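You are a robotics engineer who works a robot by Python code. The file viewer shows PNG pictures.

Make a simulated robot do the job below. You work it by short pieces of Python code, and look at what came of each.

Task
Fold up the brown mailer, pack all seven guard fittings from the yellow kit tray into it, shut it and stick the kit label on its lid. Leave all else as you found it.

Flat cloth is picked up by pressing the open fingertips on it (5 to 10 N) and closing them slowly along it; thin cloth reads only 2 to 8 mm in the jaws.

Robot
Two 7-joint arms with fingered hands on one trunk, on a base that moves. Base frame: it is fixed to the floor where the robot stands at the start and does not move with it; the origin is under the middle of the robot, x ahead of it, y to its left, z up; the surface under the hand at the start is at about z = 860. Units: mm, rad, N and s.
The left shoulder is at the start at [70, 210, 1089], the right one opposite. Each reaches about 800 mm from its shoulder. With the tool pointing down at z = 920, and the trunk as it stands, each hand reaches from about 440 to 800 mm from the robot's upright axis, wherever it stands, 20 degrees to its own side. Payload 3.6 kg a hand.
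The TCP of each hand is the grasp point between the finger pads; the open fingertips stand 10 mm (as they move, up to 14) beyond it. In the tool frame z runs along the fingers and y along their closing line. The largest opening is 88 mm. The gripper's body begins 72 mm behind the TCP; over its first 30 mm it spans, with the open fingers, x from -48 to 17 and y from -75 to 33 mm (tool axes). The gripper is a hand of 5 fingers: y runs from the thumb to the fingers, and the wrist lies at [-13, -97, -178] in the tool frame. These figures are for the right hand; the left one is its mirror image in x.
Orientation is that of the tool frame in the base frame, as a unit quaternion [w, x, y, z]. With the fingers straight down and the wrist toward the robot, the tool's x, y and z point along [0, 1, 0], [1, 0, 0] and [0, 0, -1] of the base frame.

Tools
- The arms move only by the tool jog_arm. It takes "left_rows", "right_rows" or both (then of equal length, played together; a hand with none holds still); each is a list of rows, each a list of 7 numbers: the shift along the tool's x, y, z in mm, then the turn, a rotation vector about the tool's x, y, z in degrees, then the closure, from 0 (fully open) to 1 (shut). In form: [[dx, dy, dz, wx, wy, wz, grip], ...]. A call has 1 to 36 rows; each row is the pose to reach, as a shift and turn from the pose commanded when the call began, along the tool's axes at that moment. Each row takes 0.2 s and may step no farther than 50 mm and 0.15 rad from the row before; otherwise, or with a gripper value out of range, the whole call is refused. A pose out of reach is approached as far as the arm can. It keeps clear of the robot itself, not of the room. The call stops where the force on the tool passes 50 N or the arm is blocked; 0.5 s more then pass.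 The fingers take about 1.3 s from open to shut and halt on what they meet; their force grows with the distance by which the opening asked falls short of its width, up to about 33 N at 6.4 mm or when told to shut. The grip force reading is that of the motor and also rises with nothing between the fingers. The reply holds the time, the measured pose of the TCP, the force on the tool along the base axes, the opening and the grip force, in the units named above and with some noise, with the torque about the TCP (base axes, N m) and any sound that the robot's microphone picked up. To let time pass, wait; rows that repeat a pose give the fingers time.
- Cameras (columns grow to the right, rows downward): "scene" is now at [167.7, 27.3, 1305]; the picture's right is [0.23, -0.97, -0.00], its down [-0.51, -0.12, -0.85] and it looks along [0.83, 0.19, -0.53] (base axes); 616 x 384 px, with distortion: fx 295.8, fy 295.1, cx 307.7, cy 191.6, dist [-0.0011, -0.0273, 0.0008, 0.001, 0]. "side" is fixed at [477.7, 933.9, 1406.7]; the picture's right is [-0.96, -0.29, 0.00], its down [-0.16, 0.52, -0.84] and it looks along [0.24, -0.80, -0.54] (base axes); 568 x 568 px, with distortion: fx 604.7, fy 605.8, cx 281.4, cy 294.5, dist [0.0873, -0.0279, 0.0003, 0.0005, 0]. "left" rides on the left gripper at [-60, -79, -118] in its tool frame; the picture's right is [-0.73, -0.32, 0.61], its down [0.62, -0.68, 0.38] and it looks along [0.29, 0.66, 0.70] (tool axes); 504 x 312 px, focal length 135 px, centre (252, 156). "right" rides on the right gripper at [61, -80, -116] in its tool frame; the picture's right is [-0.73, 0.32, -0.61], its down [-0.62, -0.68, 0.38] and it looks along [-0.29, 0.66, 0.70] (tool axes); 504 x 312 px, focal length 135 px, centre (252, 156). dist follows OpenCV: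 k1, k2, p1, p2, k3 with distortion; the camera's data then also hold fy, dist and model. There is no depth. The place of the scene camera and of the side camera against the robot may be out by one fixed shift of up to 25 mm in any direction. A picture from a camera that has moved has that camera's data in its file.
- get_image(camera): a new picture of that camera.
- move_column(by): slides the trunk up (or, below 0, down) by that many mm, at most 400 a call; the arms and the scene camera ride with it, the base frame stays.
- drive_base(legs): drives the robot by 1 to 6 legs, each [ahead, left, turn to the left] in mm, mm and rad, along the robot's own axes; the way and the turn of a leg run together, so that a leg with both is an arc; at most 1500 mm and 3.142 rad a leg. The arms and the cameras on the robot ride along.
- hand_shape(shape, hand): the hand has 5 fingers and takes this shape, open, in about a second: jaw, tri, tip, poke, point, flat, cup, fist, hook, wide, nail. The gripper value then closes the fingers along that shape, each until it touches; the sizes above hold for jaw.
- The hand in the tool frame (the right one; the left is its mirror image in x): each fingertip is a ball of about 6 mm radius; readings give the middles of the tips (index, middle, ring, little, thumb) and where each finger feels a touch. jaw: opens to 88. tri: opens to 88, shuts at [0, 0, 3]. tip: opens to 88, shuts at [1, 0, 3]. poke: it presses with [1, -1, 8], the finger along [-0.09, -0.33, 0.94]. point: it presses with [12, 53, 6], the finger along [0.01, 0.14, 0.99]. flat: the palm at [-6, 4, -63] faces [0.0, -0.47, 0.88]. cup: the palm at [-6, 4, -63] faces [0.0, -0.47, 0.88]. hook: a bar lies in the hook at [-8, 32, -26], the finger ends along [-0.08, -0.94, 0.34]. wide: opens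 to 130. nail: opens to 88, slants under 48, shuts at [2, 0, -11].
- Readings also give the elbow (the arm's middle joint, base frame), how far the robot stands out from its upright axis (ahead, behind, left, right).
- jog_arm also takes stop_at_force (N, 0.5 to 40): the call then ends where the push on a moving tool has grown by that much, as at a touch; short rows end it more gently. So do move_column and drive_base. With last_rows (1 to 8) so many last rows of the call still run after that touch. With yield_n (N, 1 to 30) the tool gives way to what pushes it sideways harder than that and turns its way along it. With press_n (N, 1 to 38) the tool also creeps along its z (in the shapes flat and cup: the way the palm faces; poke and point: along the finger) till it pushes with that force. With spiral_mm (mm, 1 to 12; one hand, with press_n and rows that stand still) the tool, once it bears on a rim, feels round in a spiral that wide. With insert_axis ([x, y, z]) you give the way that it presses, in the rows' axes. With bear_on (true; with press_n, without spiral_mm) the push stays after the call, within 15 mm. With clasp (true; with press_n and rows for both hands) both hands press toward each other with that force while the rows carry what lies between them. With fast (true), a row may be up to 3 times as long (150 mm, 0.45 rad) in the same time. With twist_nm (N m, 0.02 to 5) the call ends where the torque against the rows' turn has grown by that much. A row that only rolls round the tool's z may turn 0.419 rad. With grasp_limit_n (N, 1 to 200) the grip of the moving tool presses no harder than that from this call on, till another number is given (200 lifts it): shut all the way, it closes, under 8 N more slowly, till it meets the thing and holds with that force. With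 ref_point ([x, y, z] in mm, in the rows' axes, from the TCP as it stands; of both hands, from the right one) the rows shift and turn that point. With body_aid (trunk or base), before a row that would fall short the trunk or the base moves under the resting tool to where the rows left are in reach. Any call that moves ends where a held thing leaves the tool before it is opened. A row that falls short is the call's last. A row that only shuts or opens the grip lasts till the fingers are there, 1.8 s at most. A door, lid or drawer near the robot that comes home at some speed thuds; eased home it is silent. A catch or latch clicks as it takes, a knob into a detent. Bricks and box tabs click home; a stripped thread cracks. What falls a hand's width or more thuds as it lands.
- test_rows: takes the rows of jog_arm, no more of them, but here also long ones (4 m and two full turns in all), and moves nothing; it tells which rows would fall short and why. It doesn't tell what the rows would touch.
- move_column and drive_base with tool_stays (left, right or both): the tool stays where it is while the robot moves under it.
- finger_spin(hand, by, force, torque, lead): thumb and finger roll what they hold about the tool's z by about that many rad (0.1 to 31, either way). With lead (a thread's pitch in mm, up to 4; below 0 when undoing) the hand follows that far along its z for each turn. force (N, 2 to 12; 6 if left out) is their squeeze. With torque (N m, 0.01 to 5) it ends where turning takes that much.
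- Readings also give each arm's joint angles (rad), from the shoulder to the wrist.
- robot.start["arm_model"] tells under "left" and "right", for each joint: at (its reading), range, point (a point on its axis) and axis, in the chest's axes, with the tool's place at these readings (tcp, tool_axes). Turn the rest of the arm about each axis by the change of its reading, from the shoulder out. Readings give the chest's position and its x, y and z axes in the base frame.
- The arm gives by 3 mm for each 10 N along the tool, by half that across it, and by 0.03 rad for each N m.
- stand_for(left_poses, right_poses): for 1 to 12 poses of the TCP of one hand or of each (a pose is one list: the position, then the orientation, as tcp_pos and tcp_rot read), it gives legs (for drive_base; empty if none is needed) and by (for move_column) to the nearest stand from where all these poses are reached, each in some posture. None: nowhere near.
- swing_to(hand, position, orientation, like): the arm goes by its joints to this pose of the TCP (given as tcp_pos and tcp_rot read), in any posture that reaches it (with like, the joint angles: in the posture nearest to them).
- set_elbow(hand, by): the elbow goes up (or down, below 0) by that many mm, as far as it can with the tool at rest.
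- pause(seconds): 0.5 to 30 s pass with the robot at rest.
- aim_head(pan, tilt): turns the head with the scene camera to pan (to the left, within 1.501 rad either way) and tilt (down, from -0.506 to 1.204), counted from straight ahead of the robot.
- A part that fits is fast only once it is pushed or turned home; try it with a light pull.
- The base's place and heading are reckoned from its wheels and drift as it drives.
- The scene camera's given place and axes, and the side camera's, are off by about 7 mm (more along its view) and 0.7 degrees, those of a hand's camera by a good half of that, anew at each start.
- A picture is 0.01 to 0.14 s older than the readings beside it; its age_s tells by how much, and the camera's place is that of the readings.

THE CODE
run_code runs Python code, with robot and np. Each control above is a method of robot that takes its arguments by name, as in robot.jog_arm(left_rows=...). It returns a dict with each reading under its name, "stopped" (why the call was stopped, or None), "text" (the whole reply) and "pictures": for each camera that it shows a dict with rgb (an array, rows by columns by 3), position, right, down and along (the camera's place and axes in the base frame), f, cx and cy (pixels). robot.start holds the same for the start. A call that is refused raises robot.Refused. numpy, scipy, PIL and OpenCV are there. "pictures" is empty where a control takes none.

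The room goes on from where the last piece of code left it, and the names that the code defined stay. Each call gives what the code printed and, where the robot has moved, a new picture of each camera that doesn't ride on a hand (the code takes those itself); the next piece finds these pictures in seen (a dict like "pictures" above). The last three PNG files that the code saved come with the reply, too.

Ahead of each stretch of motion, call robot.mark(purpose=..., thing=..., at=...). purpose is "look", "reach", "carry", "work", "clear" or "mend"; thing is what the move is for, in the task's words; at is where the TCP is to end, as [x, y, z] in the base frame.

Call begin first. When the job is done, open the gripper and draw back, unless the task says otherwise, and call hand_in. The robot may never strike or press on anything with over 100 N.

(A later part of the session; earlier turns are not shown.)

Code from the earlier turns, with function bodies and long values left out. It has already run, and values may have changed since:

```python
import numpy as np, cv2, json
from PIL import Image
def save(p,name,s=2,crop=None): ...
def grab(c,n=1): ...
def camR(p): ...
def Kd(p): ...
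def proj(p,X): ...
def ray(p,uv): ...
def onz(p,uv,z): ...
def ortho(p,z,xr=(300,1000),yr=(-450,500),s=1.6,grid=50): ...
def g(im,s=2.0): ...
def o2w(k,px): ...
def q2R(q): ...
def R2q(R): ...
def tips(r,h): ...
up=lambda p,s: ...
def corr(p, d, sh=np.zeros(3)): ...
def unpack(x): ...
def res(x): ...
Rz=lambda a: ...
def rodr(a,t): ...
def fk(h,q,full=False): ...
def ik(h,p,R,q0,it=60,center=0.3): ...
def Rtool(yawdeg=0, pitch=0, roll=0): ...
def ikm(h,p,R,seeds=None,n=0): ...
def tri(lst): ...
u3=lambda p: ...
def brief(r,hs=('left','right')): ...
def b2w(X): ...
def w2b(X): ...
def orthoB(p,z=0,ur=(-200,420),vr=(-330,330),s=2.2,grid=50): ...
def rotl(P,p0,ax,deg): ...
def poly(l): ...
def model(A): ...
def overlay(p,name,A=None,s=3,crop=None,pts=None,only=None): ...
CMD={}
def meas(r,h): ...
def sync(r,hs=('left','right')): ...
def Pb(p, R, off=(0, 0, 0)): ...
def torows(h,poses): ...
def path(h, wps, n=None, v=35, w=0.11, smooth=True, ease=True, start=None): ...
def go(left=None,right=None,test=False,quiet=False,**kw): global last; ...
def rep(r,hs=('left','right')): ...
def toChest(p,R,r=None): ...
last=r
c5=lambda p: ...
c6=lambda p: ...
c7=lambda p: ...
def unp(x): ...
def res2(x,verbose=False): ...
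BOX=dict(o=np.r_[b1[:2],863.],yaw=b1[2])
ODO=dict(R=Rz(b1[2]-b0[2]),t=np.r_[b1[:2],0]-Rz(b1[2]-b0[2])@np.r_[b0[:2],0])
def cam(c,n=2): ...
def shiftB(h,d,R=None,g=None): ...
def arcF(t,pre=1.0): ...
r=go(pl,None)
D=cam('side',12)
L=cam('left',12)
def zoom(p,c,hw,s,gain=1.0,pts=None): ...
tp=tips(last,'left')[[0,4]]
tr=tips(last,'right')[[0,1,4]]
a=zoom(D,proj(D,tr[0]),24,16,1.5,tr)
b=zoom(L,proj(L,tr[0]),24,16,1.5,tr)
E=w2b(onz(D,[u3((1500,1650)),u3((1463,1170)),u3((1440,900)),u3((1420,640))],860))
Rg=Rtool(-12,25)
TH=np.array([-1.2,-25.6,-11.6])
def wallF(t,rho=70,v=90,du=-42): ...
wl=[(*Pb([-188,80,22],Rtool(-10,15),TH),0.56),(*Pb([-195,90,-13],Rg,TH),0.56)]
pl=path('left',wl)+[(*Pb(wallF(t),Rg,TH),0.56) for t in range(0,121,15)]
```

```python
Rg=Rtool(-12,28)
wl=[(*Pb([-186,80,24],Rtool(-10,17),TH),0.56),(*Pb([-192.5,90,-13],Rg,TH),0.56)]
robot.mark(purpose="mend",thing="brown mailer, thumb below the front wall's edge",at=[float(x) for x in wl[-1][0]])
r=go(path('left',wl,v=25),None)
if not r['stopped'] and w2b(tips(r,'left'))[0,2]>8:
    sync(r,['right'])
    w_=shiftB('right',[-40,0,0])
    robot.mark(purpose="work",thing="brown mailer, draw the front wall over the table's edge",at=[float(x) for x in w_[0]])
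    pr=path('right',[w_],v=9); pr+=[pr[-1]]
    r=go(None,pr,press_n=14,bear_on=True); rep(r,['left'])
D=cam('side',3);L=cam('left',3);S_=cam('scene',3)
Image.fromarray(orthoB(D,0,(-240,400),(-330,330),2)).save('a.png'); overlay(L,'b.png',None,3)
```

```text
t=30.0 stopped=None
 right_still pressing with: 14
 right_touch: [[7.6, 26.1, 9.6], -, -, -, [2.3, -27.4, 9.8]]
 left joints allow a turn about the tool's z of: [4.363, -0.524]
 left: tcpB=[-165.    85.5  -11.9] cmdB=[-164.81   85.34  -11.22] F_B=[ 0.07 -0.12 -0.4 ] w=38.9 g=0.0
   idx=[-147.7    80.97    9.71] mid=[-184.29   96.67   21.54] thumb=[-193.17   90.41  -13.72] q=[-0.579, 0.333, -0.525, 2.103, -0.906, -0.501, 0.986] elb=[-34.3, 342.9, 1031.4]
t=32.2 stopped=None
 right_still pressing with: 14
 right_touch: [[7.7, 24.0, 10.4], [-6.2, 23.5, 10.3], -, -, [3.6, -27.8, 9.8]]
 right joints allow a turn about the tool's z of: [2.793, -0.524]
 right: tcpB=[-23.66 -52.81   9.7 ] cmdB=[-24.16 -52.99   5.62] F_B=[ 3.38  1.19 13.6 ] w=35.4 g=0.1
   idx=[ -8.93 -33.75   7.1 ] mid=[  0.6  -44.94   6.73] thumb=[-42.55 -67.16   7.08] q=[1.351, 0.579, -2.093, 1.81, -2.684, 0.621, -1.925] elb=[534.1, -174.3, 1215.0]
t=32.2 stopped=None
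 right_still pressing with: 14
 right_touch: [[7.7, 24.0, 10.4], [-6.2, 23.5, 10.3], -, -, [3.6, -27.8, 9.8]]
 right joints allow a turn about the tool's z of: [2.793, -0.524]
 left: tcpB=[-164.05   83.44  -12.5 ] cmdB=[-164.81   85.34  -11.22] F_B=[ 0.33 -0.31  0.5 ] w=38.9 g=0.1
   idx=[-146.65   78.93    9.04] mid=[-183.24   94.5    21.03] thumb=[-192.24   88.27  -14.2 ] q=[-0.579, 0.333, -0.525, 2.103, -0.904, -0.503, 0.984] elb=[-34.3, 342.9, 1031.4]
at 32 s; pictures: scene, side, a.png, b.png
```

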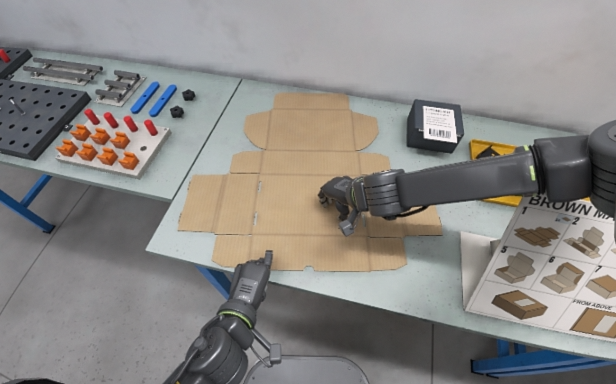

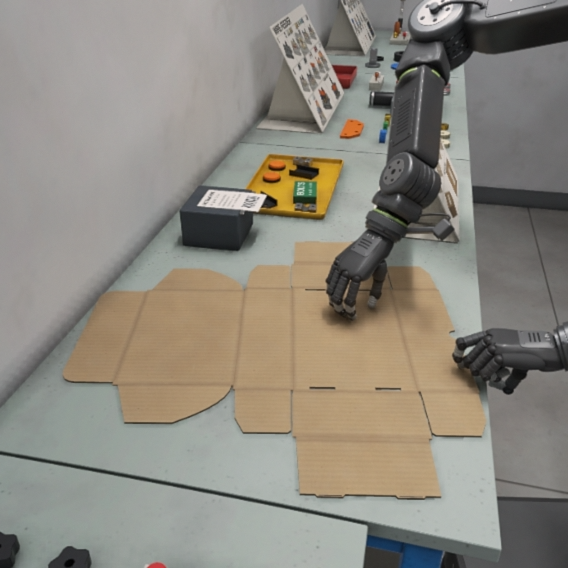

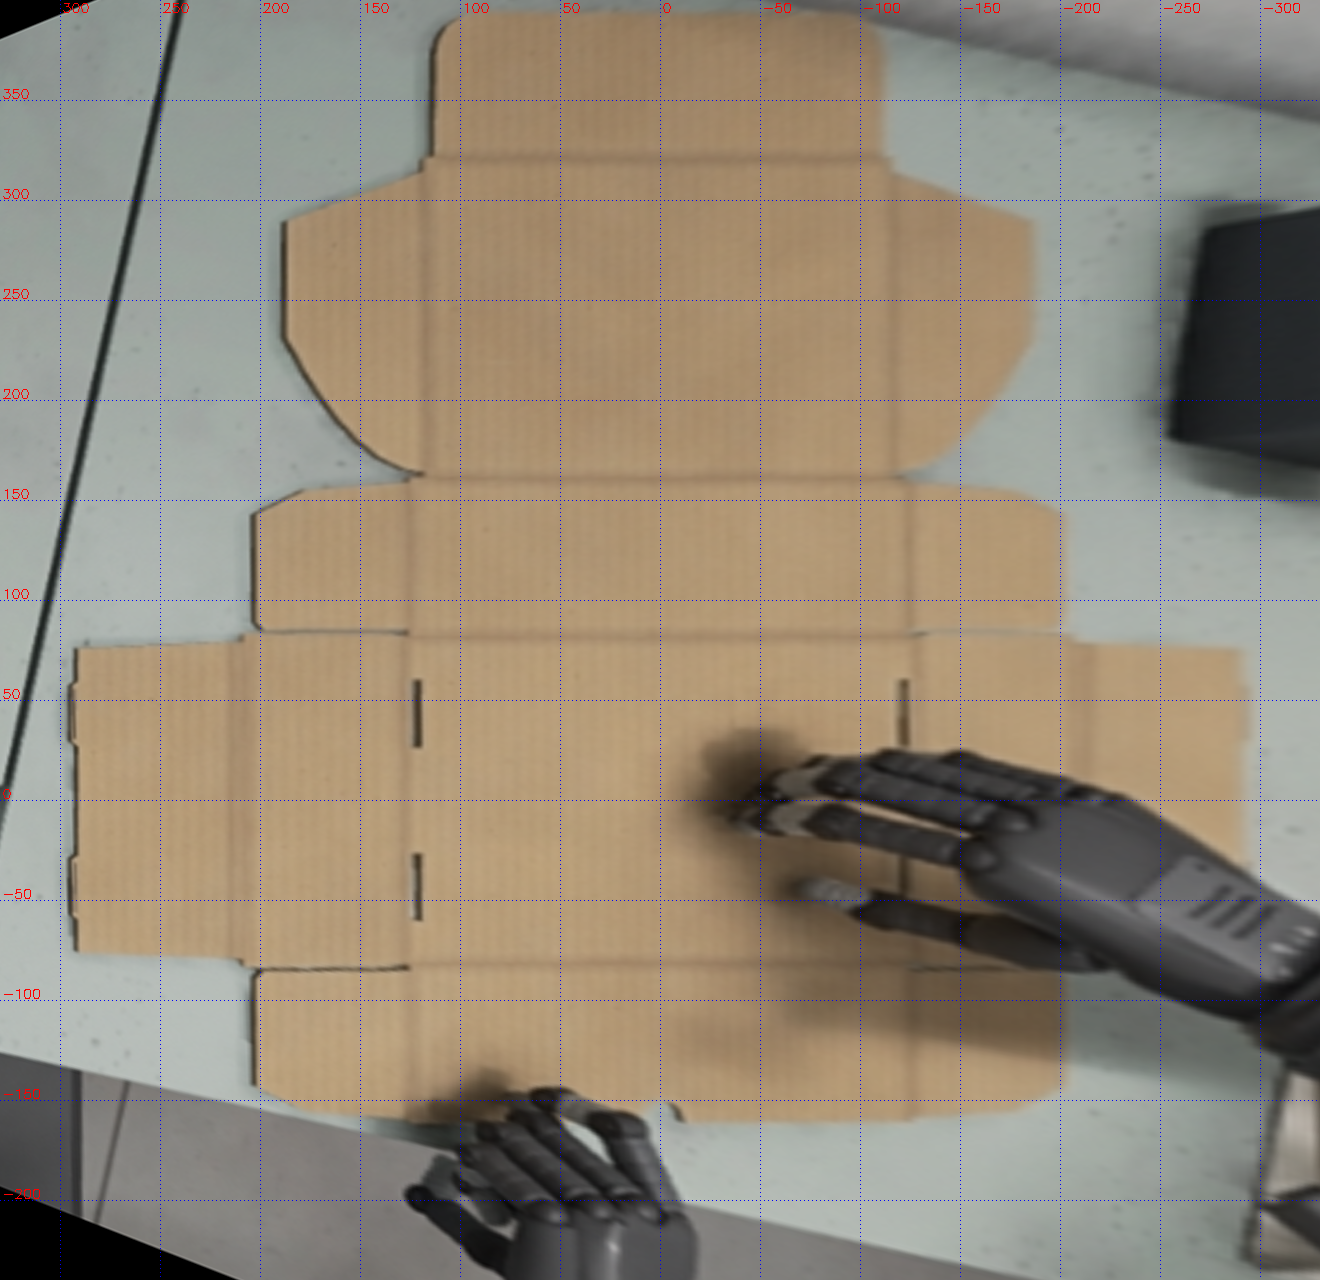

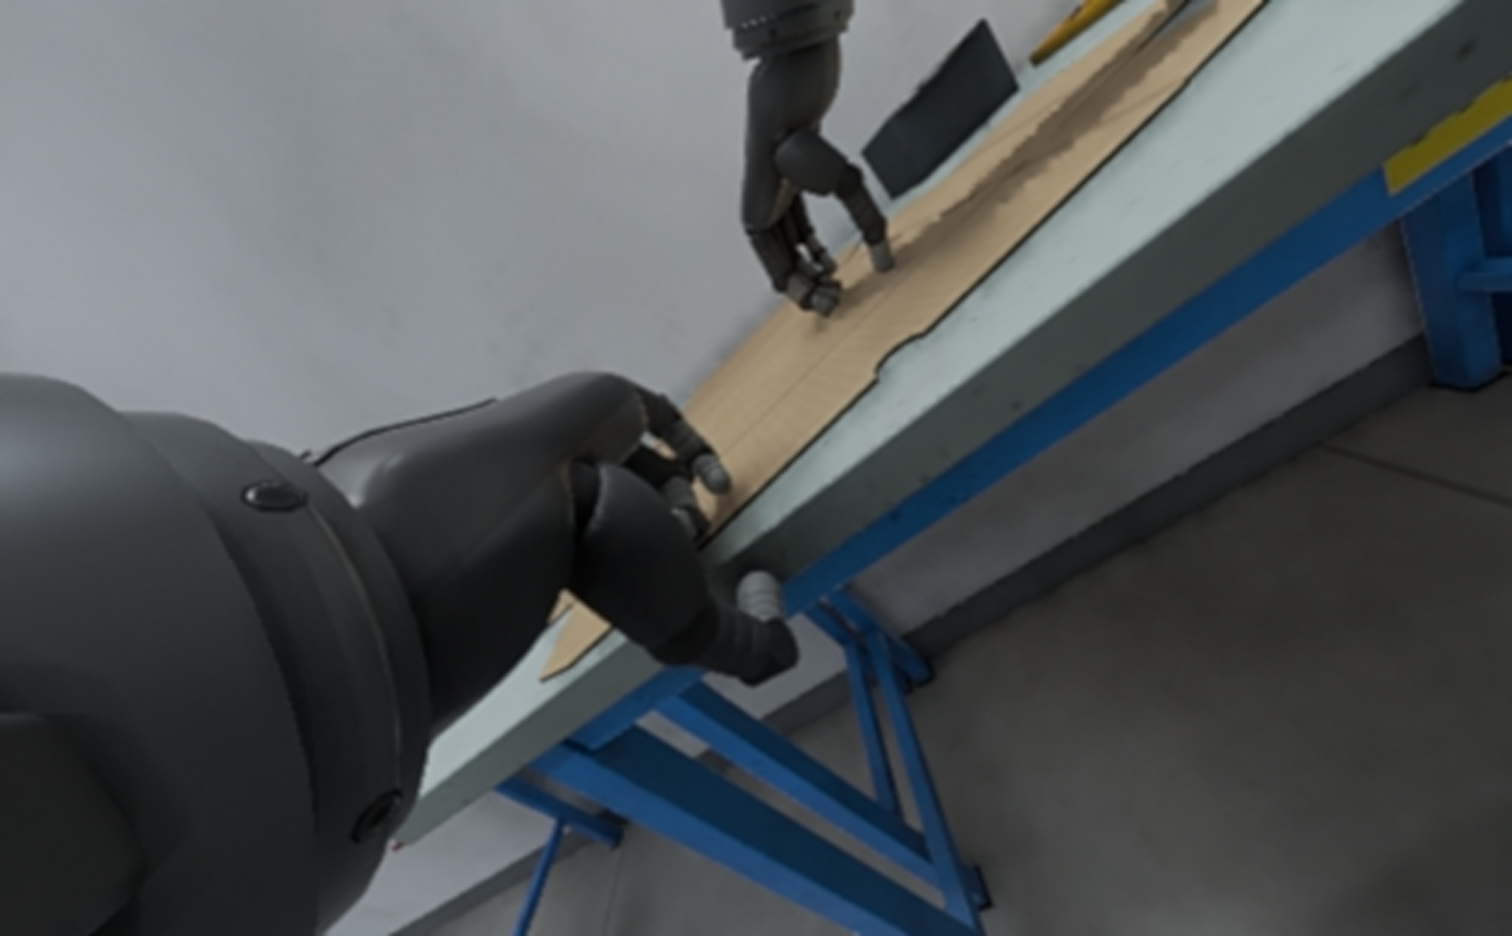

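```python
robot.mark(purpose="mend",thing="brown mailer, set the finger pads on the base",at=[float(x) for x in b2w([20,-50,9])])
wr=[(*Pb([-10,-52,20],Rtool(42,-1)),0.4),(*Pb([14,-50,20],Rtool(45,-3)),0.05),(*Pb([20,-50,13],Rtool(45,-3)),0.0)]
r=go(None,path('right',wr,v=14)); print(r['right_fingertips'])
robot.mark(purpose="work",thing="brown mailer, draw the front wall over the table's edge",at=[float(x) for x in b2w([-20,-50,9])])
p0=(*CMD['right'],0.0)
pr=[p0]*4+path('right',[shiftB('right',[-41,0,0])],v=9)
r=go(None,pr,press_n=10,bear_on=True); rep(r,['left']); print(r['right_fingertips'])
D=cam('side',3);L=cam('left',3)
Image.fromarray(orthoB(D,0,(-240,400),(-330,330),2)).save('a.png'); overlay(L,'b.png',None,3)
```

```text
t=34.1 stopped=None
 right_touch: [-, [-8.6, 51.8, 10.0], -, -, -]
 right joints allow a turn about the tool's z of: [2.269, -0.175]
 right: tcpB=[ 19.52 -52.5   12.6 ] cmdB=[ 20. -50.  13.] F_B=[-0.45 -0.81  3.2 ] w=81.2 g=0.1
   idx=[ 50.61 -15.11   8.17] mid=[ 60.68 -24.26   6.9 ] thumb=[-15.77 -87.6   14.41] q=[1.478, 0.459, -2.204, 1.609, -2.313, 0.422, -2.211] elb=[546.3, -135.6, 1242.8]
[[4.4, 48.6, 1.8], [-9.2, 49.3, 3.0], [-23.1, 51.0, -0.7], [-36.6, 47.7, -15.8], [0.2, -49.8, 0.9]]
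t=37.0 stopped=None
 right_still pressing with: 10
 right_touch: [-, [-9.6, 55.9, 7.9], -, -, -]
 right joints allow a turn about the tool's z of: [2.618, -0.349]
 right: tcpB=[-19.16 -51.02  10.7 ] cmdB=[-19.68 -51.24   7.72] F_B=[3.28 1.22 9.9 ] w=85.9 g=0.1
   idx=[ 12.21 -13.76   7.22] mid=[ 24.68 -20.27   6.4 ] thumb=[-54.68 -85.93  11.51] q=[1.393, 0.553, -2.117, 1.768, -2.531, 0.546, -2.096] elb=[539.2, -163.3, 1224.7]
t=37.0 stopped=None
 right_still pressing with: 10
 right_touch: [-, [-9.6, 55.9, 7.9], -, -, -]
 right joints allow a turn about the tool's z of: [2.618, -0.349]
 left: tcpB=[-163.51   83.49  -12.8 ] cmdB=[-164.81   85.34  -11.22] F_B=[-0.34 -0.11 -0.2 ] w=38.9 g=0.1
   idx=[-146.11   78.98    8.74] mid=[-182.71   94.55   20.73] thumb=[-191.7    88.32  -14.5 ] q=[-0.578, 0.337, -0.527, 2.11, -0.897, -0.508, 0.979] elb=[-33.5, 343.8, 1023.7]
[[4.4, 48.6, 1.8], [-9.0, 52.9, 2.5], [-23.1, 51.0, -0.7], [-35.9, 47.4, -15.8], [0.2, -49.8, 0.9]]
at 37 s; pictures: scene, side, a.png, b.png
```

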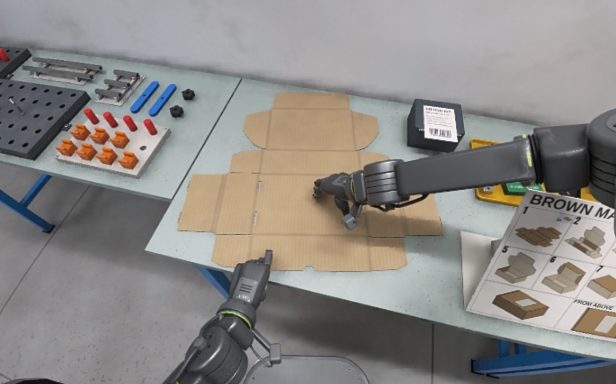

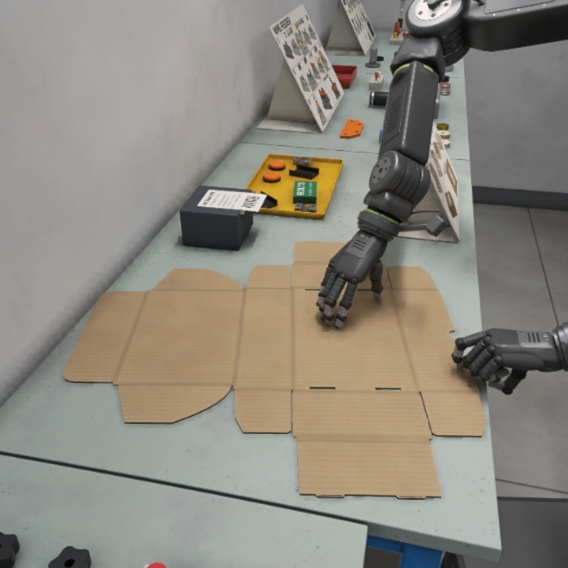

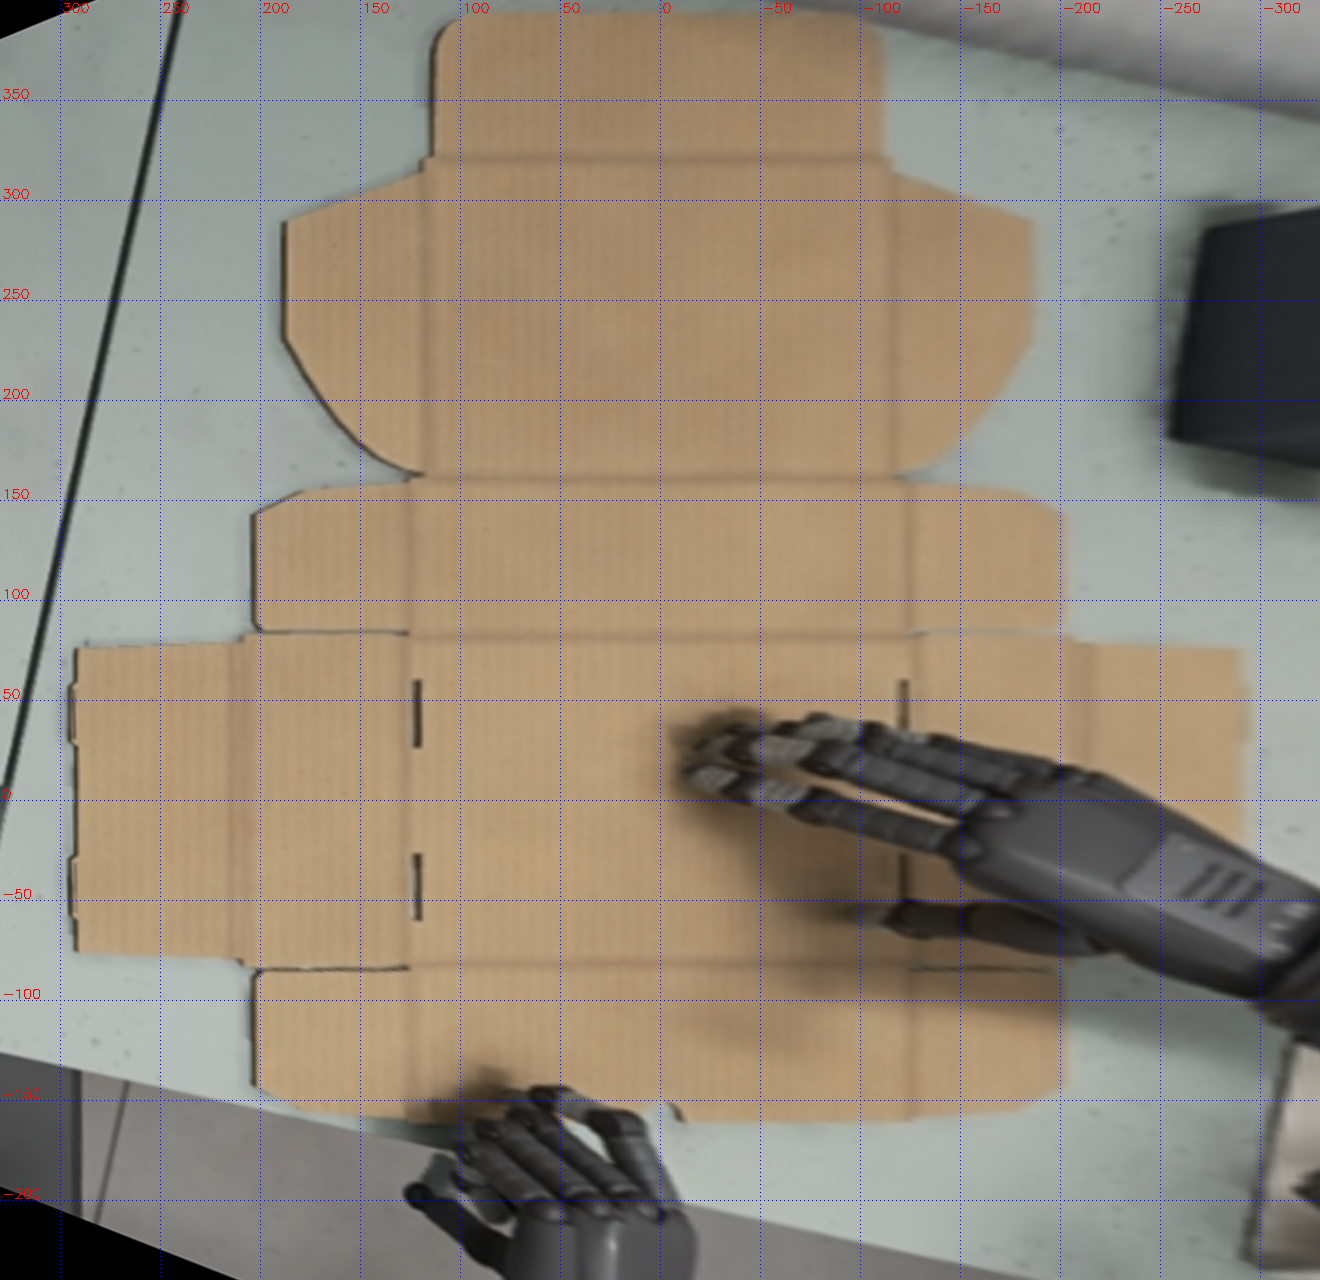

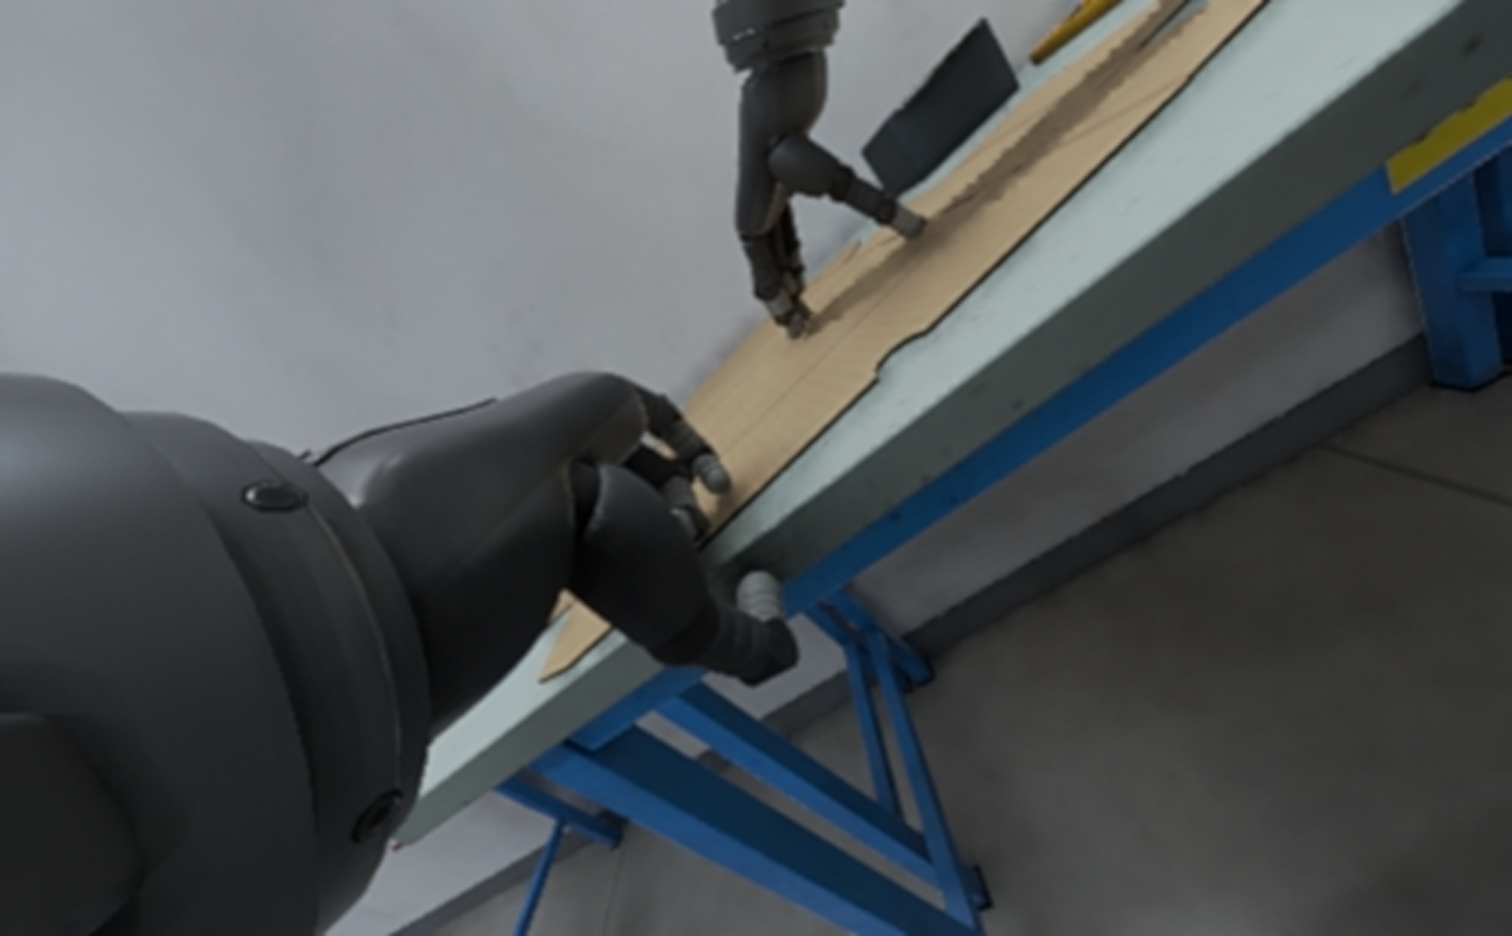

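```python
sync(last)
Ew=b2w(E); dE=Ew[0]-Ew[2]; TN=np.arctan2(-dE[0],dE[1]); nT=np.array([np.cos(TN),np.sin(TN),0]); EDGE0=Ew[1]
dist0=(BOX['o']-EDGE0)@nT; print(np.degrees(TN),dist0)
NEWO=BOX['o']-(dist0-54)*nT; print(NEWO)
wl=[(*Pb([-165,100,35],Rtool(-10,18)),0.4),(*Pb([-20,200,70],Rtool(0,-4)),0.0)]
wr=[(*Pb([-15,-60,45],Rtool(40,-3)),0.0),(*Pb([60,-150,90],Rtool(20,-6)),0.0)]
pl=path('left',wl);pr=path('right',wr,n=len(pl))
robot.mark(purpose="mend",thing="brown mailer, hands to the side flaps' rear edges",at=[float(x) for x in b2w([45,235,15])])
t=go(pl,pr,test=True)
def leg(r,x,y,th):
    x0,y0,t0=r['robot x, y, heading']; d=Rz(-t0)[:2,:2]@np.array([x-x0,y-y0]); a=th-t0
    V=np.eye(2) if abs(a)<1e-4 else np.array([[np.sin(a),-(1-np.cos(a))],[1-np.cos(a),np.sin(a)]])/a
    return [float(v) for v in np.r_[np.linalg.solve(V,d),a]]
if 'short' not in t['text']:
    r=go(pl,pr)
    tg=NEWO-470*nT; lg=leg(r,tg[0],tg[1],TN); print(lg)
    r=robot.drive_base(legs=[lg]); last=r; sync(r); rep(r); print(r['robot x, y, heading'])
    S_=cam('scene',4);L=cam('left',3);R_=cam('right',3)
    overlay(S_,'a.png',{},3); overlay(L,'b.png',{},2.5); overlay(R_,'c.png',{},2.5)
```

```text
3.845851106717079 196.02989843094662
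[445.82 205.94 863.  ]
every row is in reach
left fingertips at the last pose, as now bent (base frame): [[537.0, 409.0, 943.0], [509.0, 409.0, 973.0], [503.0, 422.0, 981.0], [499.0, 430.0, 987.0], [487.0, 394.0, 948.0]]
right fingertips at the last pose, as now bent (base frame): [[722.0, 122.0, 943.0], [734.0, 113.0, 942.0], [741.0, 101.0, 945.0], [747.0, 89.0, 961.0], [647.0, 59.0, 956.0]]
t=40.0 stopped=None
 left joints allow a turn about the tool's z of: [2.793, 0.0]
 right joints allow a turn about the tool's z of: [1.92, -0.175]
 left: tcpB=[-19.95 200.74  70.7 ] cmdB=[-20. 200.  70.] F_B=[ 0.46 -0.55  0.  ] w=79.8 g=0.0
   idx=[ 27.24 200.57  64.78] mid=[-19.68 207.67 110.29] thumb=[-69.85 200.62  73.92] q=[0.328, 0.745, -0.625, 2.068, 0.407, -1.398, 0.792] elb=[165.8, 511.3, 1070.1]
 right: tcpB=[  59.75 -150.22   87.3 ] cmdB=[  60. -150.   90.] F_B=[-0.05 -0.51  0.2 ] w=85.1 g=0.2
   idx=[ 103.32 -129.61   79.46] mid=[ 108.85 -141.44   78.09] thumb=[  12.27 -168.01   92.93] q=[1.618, 0.686, -2.115, 1.7, -2.108, 0.693, -2.154] elb=[537.2, -199.7, 1284.9]
[-122.77260584576537, 122.63690417852533, -0.21687723564631914]
t=42.4 stopped=None
 left: tcpB=[-95.57 229.9   72.  ] cmdB=[-95.57 229.9   72.  ] F_B=[-0.02  0.63 -0.1 ] w=79.8 g=0.1
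   idx=[-49.59 219.3   66.11] mid=[-93.81 236.6  111.59] thumb=[-144.27  240.83   75.18] q=[0.326, 0.747, -0.623, 2.07, 0.408, -1.398, 0.792] elb=[117.3, 596.1, 1072.1]
 right: tcpB=[ -96.68 -128.96   87.3 ] cmdB=[ -96.68 -128.96   87.3 ] F_B=[0.2  0.67 1.3 ] w=85.1 g=0.1
   idx=[ -49.61 -118.65   79.41] mid=[ -46.87 -131.42   78.03] thumb=[-146.93 -135.65   92.99] q=[1.618, 0.686, -2.115, 1.7, -2.108, 0.693, -2.152] elb=[319.5, -188.3, 1285.6]
[-23.9, 178.4, 0.063]
at 43 s; pictures: scene, side, a.png, b.png, c.png
```

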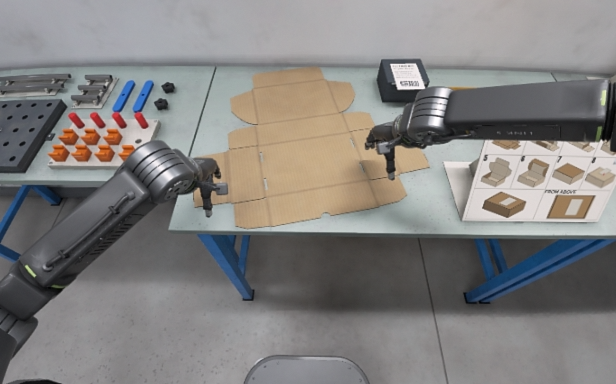

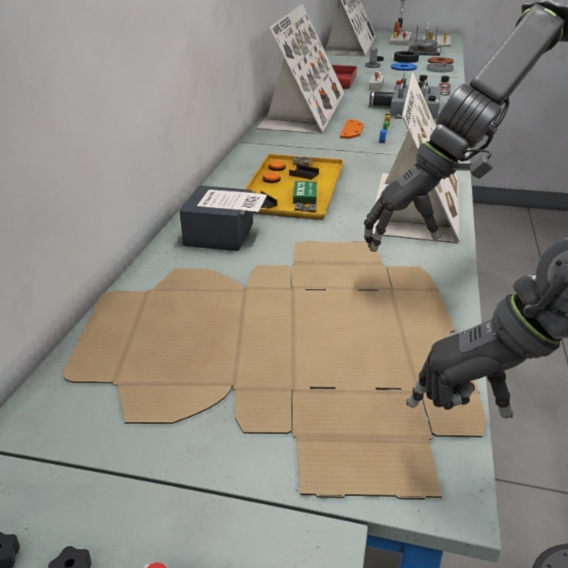

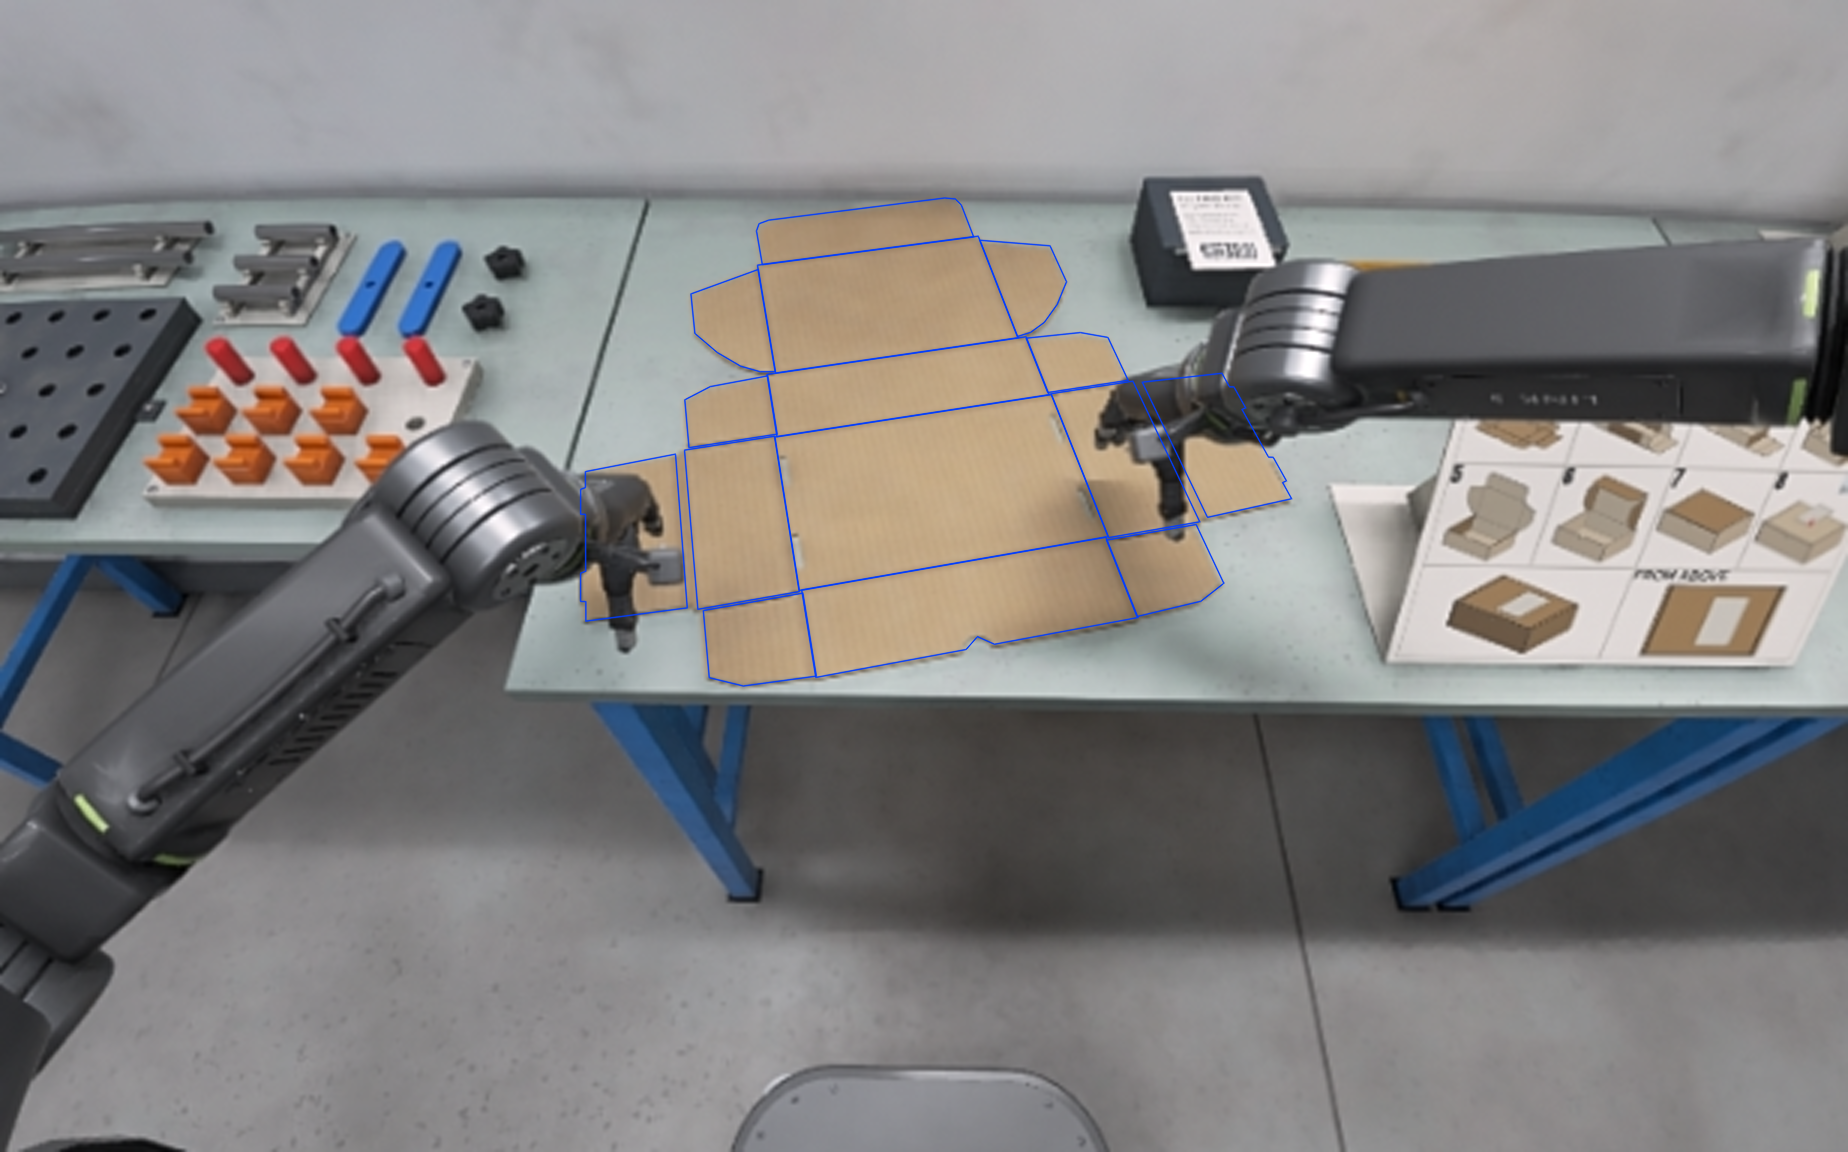

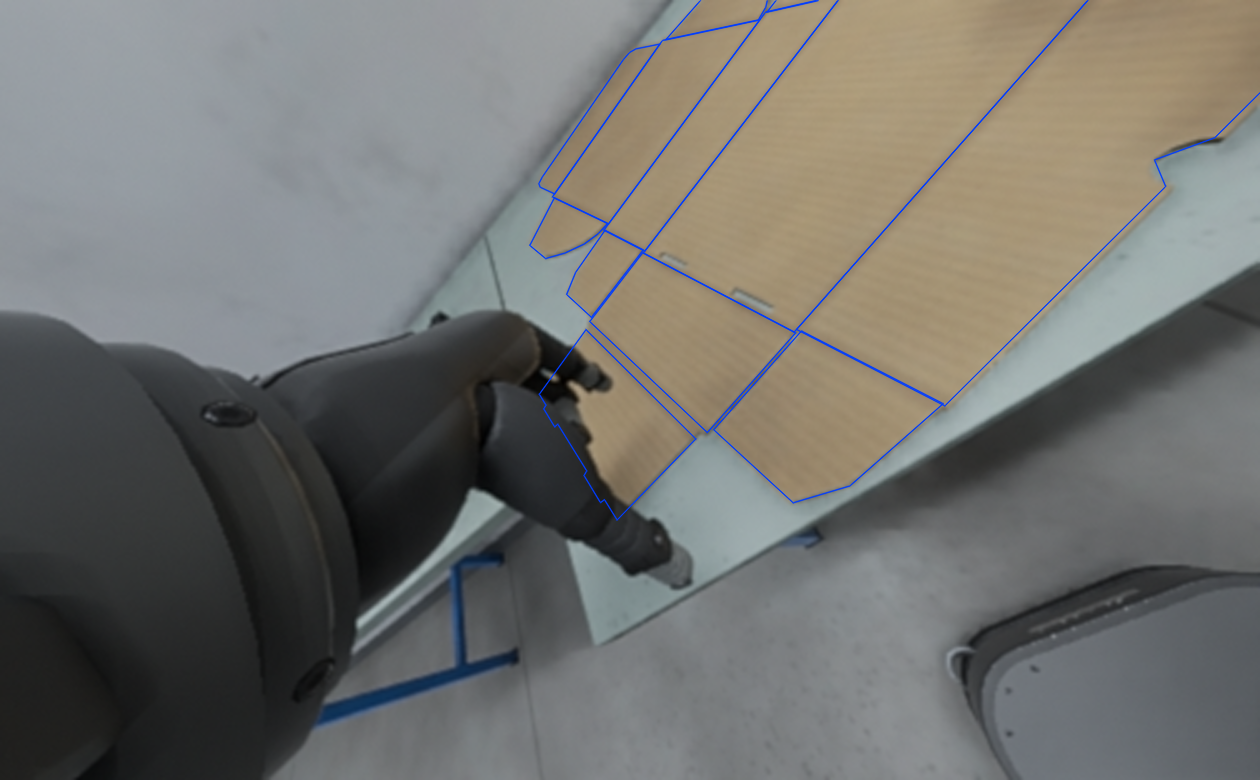

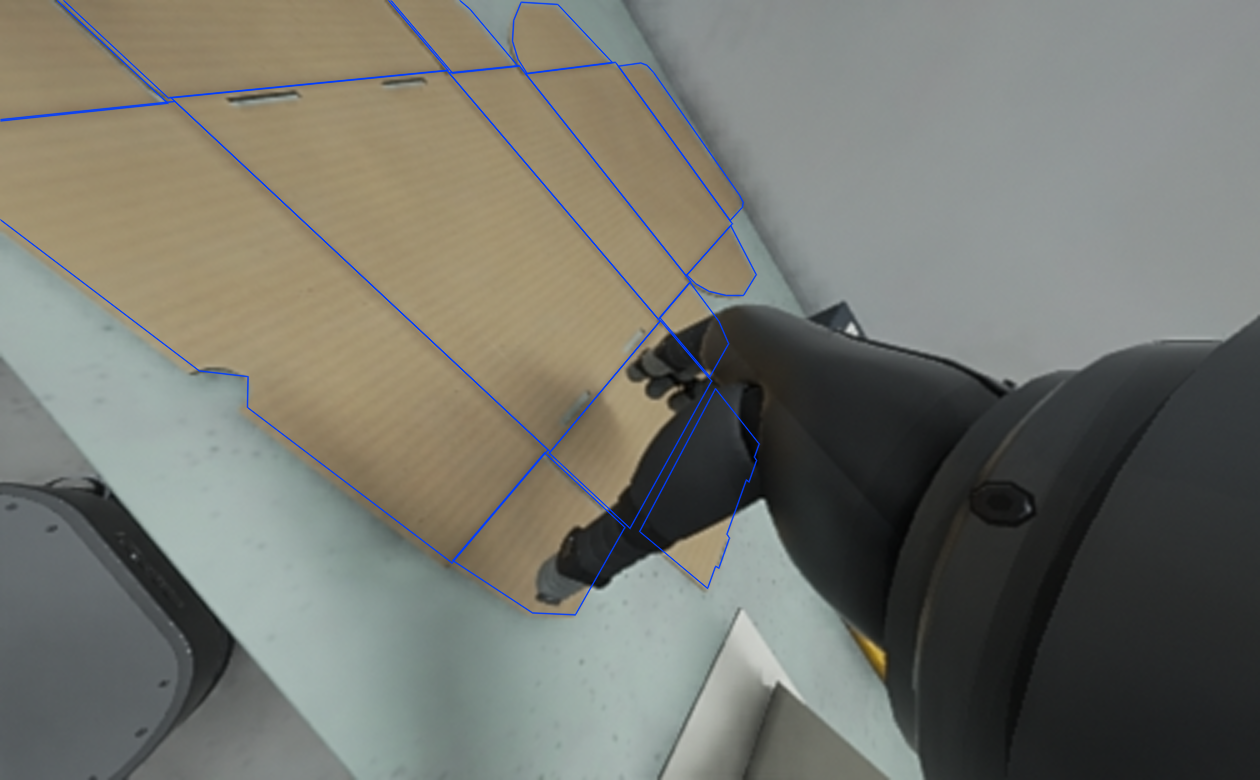

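```python
def reodo(dw,dyaw=0.):
    # the world as a whole appears shifted by dw (base frame) and turned by dyaw about the box's middle
    global EDGE0,NEWO,TN,nT
    o=BOX['o'].copy(); R=Rz(dyaw); f=lambda X:R@(X-o)+o+dw
    ODO['t']=f(ODO['t']); ODO['R']=R@ODO['R']; EDGE0=f(EDGE0); NEWO=f(NEWO); TN+=dyaw; nT=R@nT; BOX['o']=o+dw; BOX['yaw']+=dyaw
reodo(Rz(BOX['yaw'])@np.array([-1.5,0,0]))
IXL=np.array([-0.1,48.7,2.0]); MDR=np.array([-9.2,50,2.8])
Rh=Rtool(0,-5)
wl=[(*Pb([70,243,32],Rh,IXL),0),(*Pb([90,245,8],Rh,IXL),0)]
wr=[(*Pb([65,-232,35],Rtool(2,-5),MDR),0),(*Pb([90,-245,8],Rh,MDR),0)]
pr=path('right',wr);pl=path('left',wl,n=len(pr))
def boxpose(s):
    return dict(o=BOX['o']*(1-s)+NEWO*s,yaw=BOX['yaw']*(1-s)+TN*s)
def Pbb(B,p,R,off):
    Rw=Rz(B['yaw'])@R; return Rz(B['yaw'])@np.array(p,float)+B['o']-Rw@off,Rw
tl=[(*Pbb(boxpose(s),[83,245,4],Rh,IXL),0) for s in(0,.3,.6,1)]; tr=[(*Pbb(boxpose(s),[83,-245,4],Rh,MDR),0) for s in(0,.3,.6,1)]
t=go(pl+tl,pr+tr,test=True)
if 'short' not in t['text']:
    r=go(pl,pr)
```

```text
right hand would fall short: row 7, 8, 9 (row 7: joint 7 at its end (1 is at the shoulder); short by 20.0 mm and 0.017 rad; another posture of the arm reaches the last pose; with body_aid the robot looks for a place from which the rows are in reach)
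left fingertips at the last pose, as now bent (base frame): [[508.0, 455.0, 866.0], [462.0, 459.0, 912.0], [459.0, 473.0, 919.0], [458.0, 482.0, 925.0], [412.0, 449.0, 876.0]]
right fingertips at the last pose, as now bent (base frame): [[542.0, -20.0, 868.0], [544.0, -34.0, 867.0], [546.0, -48.0, 870.0], [545.0, -61.0, 886.0], [443.0, -32.0, 877.0]]
at 45 s; pictures: scene, side
```

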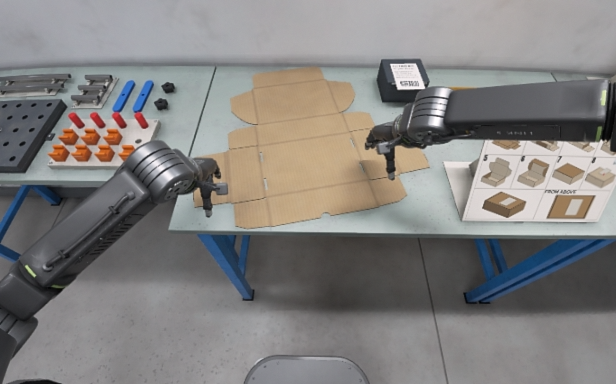

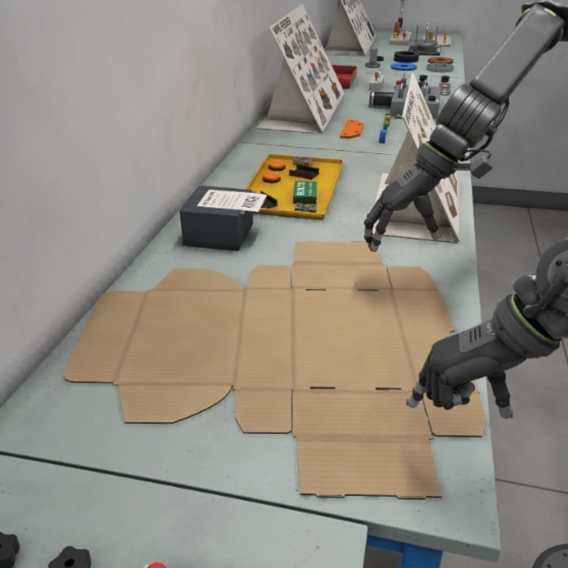

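```python
def fromChest(P,r=None):
    r=r or last; return np.asarray(P)@np.array(r['chest axes'])+np.array(r['chest position'])
CARD=np.array([[574.9,-126.2,1088.7],[593.9,-445.2,1089.5],[464.5,-452.4,860],[445.4,-135,860]])
def cardpts():
    c=CARD@ODO['R'].T+ODO['t']; a,b=np.meshgrid(np.linspace(0,1,17),np.linspace(0,1,14)); a=a.ravel()[:,None];b=b.ravel()[:,None]
    return (c[0]*(1-a)+c[1]*a)*(1-b)+(c[3]*(1-a)+c[2]*a)*b
def segd(A,B,X):
    t=np.clip((X-A)@(B-A)/((B-A)@(B-A)),0,1); return np.linalg.norm(X-(A+t[:,None]*(B-A)),axis=1).min()
def armclear(h,q,r=None):
    p,R,Pj,A=fk(h,q,True); W=fromChest(np.vstack([Pj[[1,3,5]],p,p+R@[61*(1 if h=='right' else -1),-80,-116]]),r); X=cardpts()
    return dict(up=segd(W[0],W[1],X)-60,fore=segd(W[1],W[2],X)-55,hand=segd(W[2],W[3],X)-50,cam=np.linalg.norm(X-W[4],axis=1).min()-25),W
q0=np.array(last['right_joint angles'])
tgt=Pb([70,-235,75],Rtool(2,-5),MDR)
for seed in ([1.6,.5,-2.1,1.1,.8,-.8,.9],[1.5,.5,-1.6,1.1,1.0,-.8,.5],[1.7,.5,-1.8,1.1,1.0,-.8,.5]):
    q1,e,m,Pj=ik('right',*toChest(*tgt),seed,center=0.0); print(q1,e,m)
for s in np.linspace(0,1,9):
    c,W=armclear('right',q0+(q1-q0)*s); print(round(s,2),W[3],W[4],{k:int(v) for k,v in c.items()})
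```

```text
[ 1.44  0.49 -1.92  0.91  1.61 -0.62  0.22] 3.567473545086243e-13 0.646744078709351
[ 1.29  0.52 -1.58  0.91  1.36 -0.76  0.21] 5.972011080990084e-13 0.6583546934942647
[ 1.36  0.51 -1.74  0.91  1.46 -0.7   0.22] 5.793512705466834e-13 0.7176160774123833
0.0 [530.46  63.26 951.58] [ 445.71   93.06 1076.1 ] {'up': 263, 'fore': 132, 'hand': 124, 'cam': 218}
0.12 [527.86 124.53 970.98] [ 495.78  115.49 1120.87] {'up': 256, 'fore': 118, 'hand': 125, 'cam': 229}
0.25 [ 564.85  167.28 1017.17] [ 562.96   96.82 1153.59] {'up': 249, 'fore': 106, 'hand': 114, 'cam': 205}
0.38 [ 630.32  168.75 1063.97] [ 618.25   45.34 1154.52] {'up': 242, 'fore': 95, 'hand': 103, 'cam': 161}
0.5 [ 697.91  126.99 1086.28] [ 639.46  -10.21 1122.79] {'up': 235, 'fore': 84, 'hand': 92, 'cam': 109}
0.62 [ 740.64   62.35 1072.23] [ 625.54  -39.13 1077.35] {'up': 229, 'fore': 73, 'hand': 82, 'cam': 74}
0.75 [ 744.66    6.2  1028.77] [ 596.14  -29.24 1044.9 ] {'up': 223, 'fore': 62, 'hand': 71, 'cam': 78}
0.88 [714.88 -16.   977.81] [ 577.41    5.96 1042.61] {'up': 217, 'fore': 50, 'hand': 58, 'cam': 108}
1.0 [670.19   2.68 945.14] [ 584.82   38.36 1067.68] {'up': 212, 'fore': 38, 'hand': 49, 'cam': 138}
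at 45 s; pictures: none, as the robot has not moved
```

```python
RhR=Rtool(-6,-5)
for Rx in(Rh,RhR):
    q2,e,m,Pj=ik('right',*toChest(*Pb([90,-234,4],Rx,MDR)),q1,center=0.0); print(q2,e,armclear('right',q2)[0])
tgt=Pb([70,-228,70],RhR,MDR)
q1,e,m,Pj=ik('right',*toChest(*tgt),q1,center=0.0)
r=robot.swing_to(hand='right',position=[float(x) for x in tgt[0]],orientation=[float(x) for x in R2q(tgt[1])],like=[float(x) for x in q1])
last=r; sync(r); rep(r); print(armclear('right',np.array(r['right_joint angles']))[0])
wl=[(*Pb([72,236,32],Rh,IXL),0),(*Pb([90,236,9],Rh,IXL),0)]
wr=[(*Pb([90,-234,9],RhR,MDR),0)]
pl=path('left',wl);pr=path('right',wr,n=len(pl))
tl=[(*Pbb(boxpose(s),[83,236,4],Rh,IXL),0) for s in(0,.3,.6,1)]; tr=[(*Pbb(boxpose(s),[83,-234,4],RhR,MDR),0) for s in(0,.3,.6,1)]
t=go(pl+tl,pr+tr,test=True)
if 'short' not in t['text'] and armclear('right',np.array(r['right_joint angles']))[0]['fore']>35:
    r=go(pl,pr); print(armclear('right',np.array(r['right_joint angles']))[0])
    overlay(cam('left'),'a.png',{},2.5); overlay(cam('right'),'b.png',{},2.5)
```

```text
[ 1.18  0.15 -1.56  0.19  1.7  -0.64 -0.28] 2.136596123717551 {'up': np.float64(202.87932147487373), 'fore': np.float64(45.179442003878194), 'hand': np.float64(60.432535314308865), 'cam': np.float64(164.14370119234633)}
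[ 1.2   0.19 -1.65  0.33  1.57 -0.61  0.04] 3.757363689141588e-13 {'up': np.float64(198.64424879438297), 'fore': np.float64(53.87398503190521), 'hand': np.float64(71.95995016172971), 'cam': np.float64(178.8286555694085)}
t=51.3 stopped=None
 left: tcpB=[-94.02 230.09  71.9 ] cmdB=[-94.02 230.09  71.9 ] F_B=[-0.01 -0.73 -0.8 ] w=79.8 g=0.0
   idx=[-48.03 219.49  66.01] mid=[-92.25 236.79 111.49] thumb=[-142.71  241.02   75.08] q=[0.326, 0.749, -0.623, 2.072, 0.408, -1.398, 0.794] elb=[117.3, 596.1, 1072.1]
 right: tcpB=[  22.12 -214.43   76.7 ] cmdB=[  22.12 -214.43   76.7 ] F_B=[ 0.03 -0.95 -0.7 ] w=85.1 g=0.1
   idx=[  70.58 -214.96   70.68] mid=[  70.44 -228.02   69.3 ] thumb=[ -28.52 -209.66   80.43] q=[1.337, 0.501, -1.7, 0.974, 1.248, -0.747, 0.525] elb=[336.4, -134.5, 1218.0]
{'up': np.float64(209.66418551464756), 'fore': np.float64(55.03569920190171), 'hand': np.float64(68.6568462463029), 'cam': np.float64(164.0518117828821)}
every row is in reach
left fingertips at the last pose, as now bent (base frame): [[509.0, 446.0, 866.0], [463.0, 450.0, 912.0], [459.0, 464.0, 919.0], [458.0, 473.0, 925.0], [413.0, 440.0, 876.0]]
right fingertips at the last pose, as now bent (base frame): [[542.0, -7.0, 868.0], [542.0, -21.0, 867.0], [543.0, -35.0, 869.0], [540.0, -48.0, 886.0], [442.0, -8.0, 878.0]]
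t=54.1 stopped=None
 left joints allow a turn about the tool's z of: [1.571, -0.524]
 right joints allow a turn about the tool's z of: [0.524, 0.0]
 left: tcpB=[ 42.23 236.75  14.  ] cmdB=[ 41.66 236.1   15.24] F_B=[-1.03 -0.32 -0.4 ] w=79.8 g=0.1
   idx=[ 89.34 236.65   7.47] mid=[ 42.99 243.65  53.58] thumb=[ -7.63 236.54  17.86] q=[0.661, 0.564, -0.805, 1.375, 0.421, -1.157, 0.831] elb=[203.3, 548.1, 1084.4]
 right: tcpB=[  41.02 -218.59   15.9 ] cmdB=[  41.67 -219.67   16.15] F_B=[0.6  0.97 0.7 ] w=85.1 g=0.0
   idx=[  89.45 -219.45    9.72] mid=[  89.21 -232.5     8.27] thumb=[  -9.57 -213.46   19.82] q=[1.199, 0.271, -1.604, 0.497, 1.403, -0.641, 0.194] elb=[342.2, -63.0, 1175.5]
{'up': np.float64(193.23846086007694), 'fore': np.float64(49.23362778425967), 'hand': np.float64(70.01473074158585), 'cam': np.float64(177.122868439013)}
at 55 s; pictures: scene, side, a.png, b.png
```

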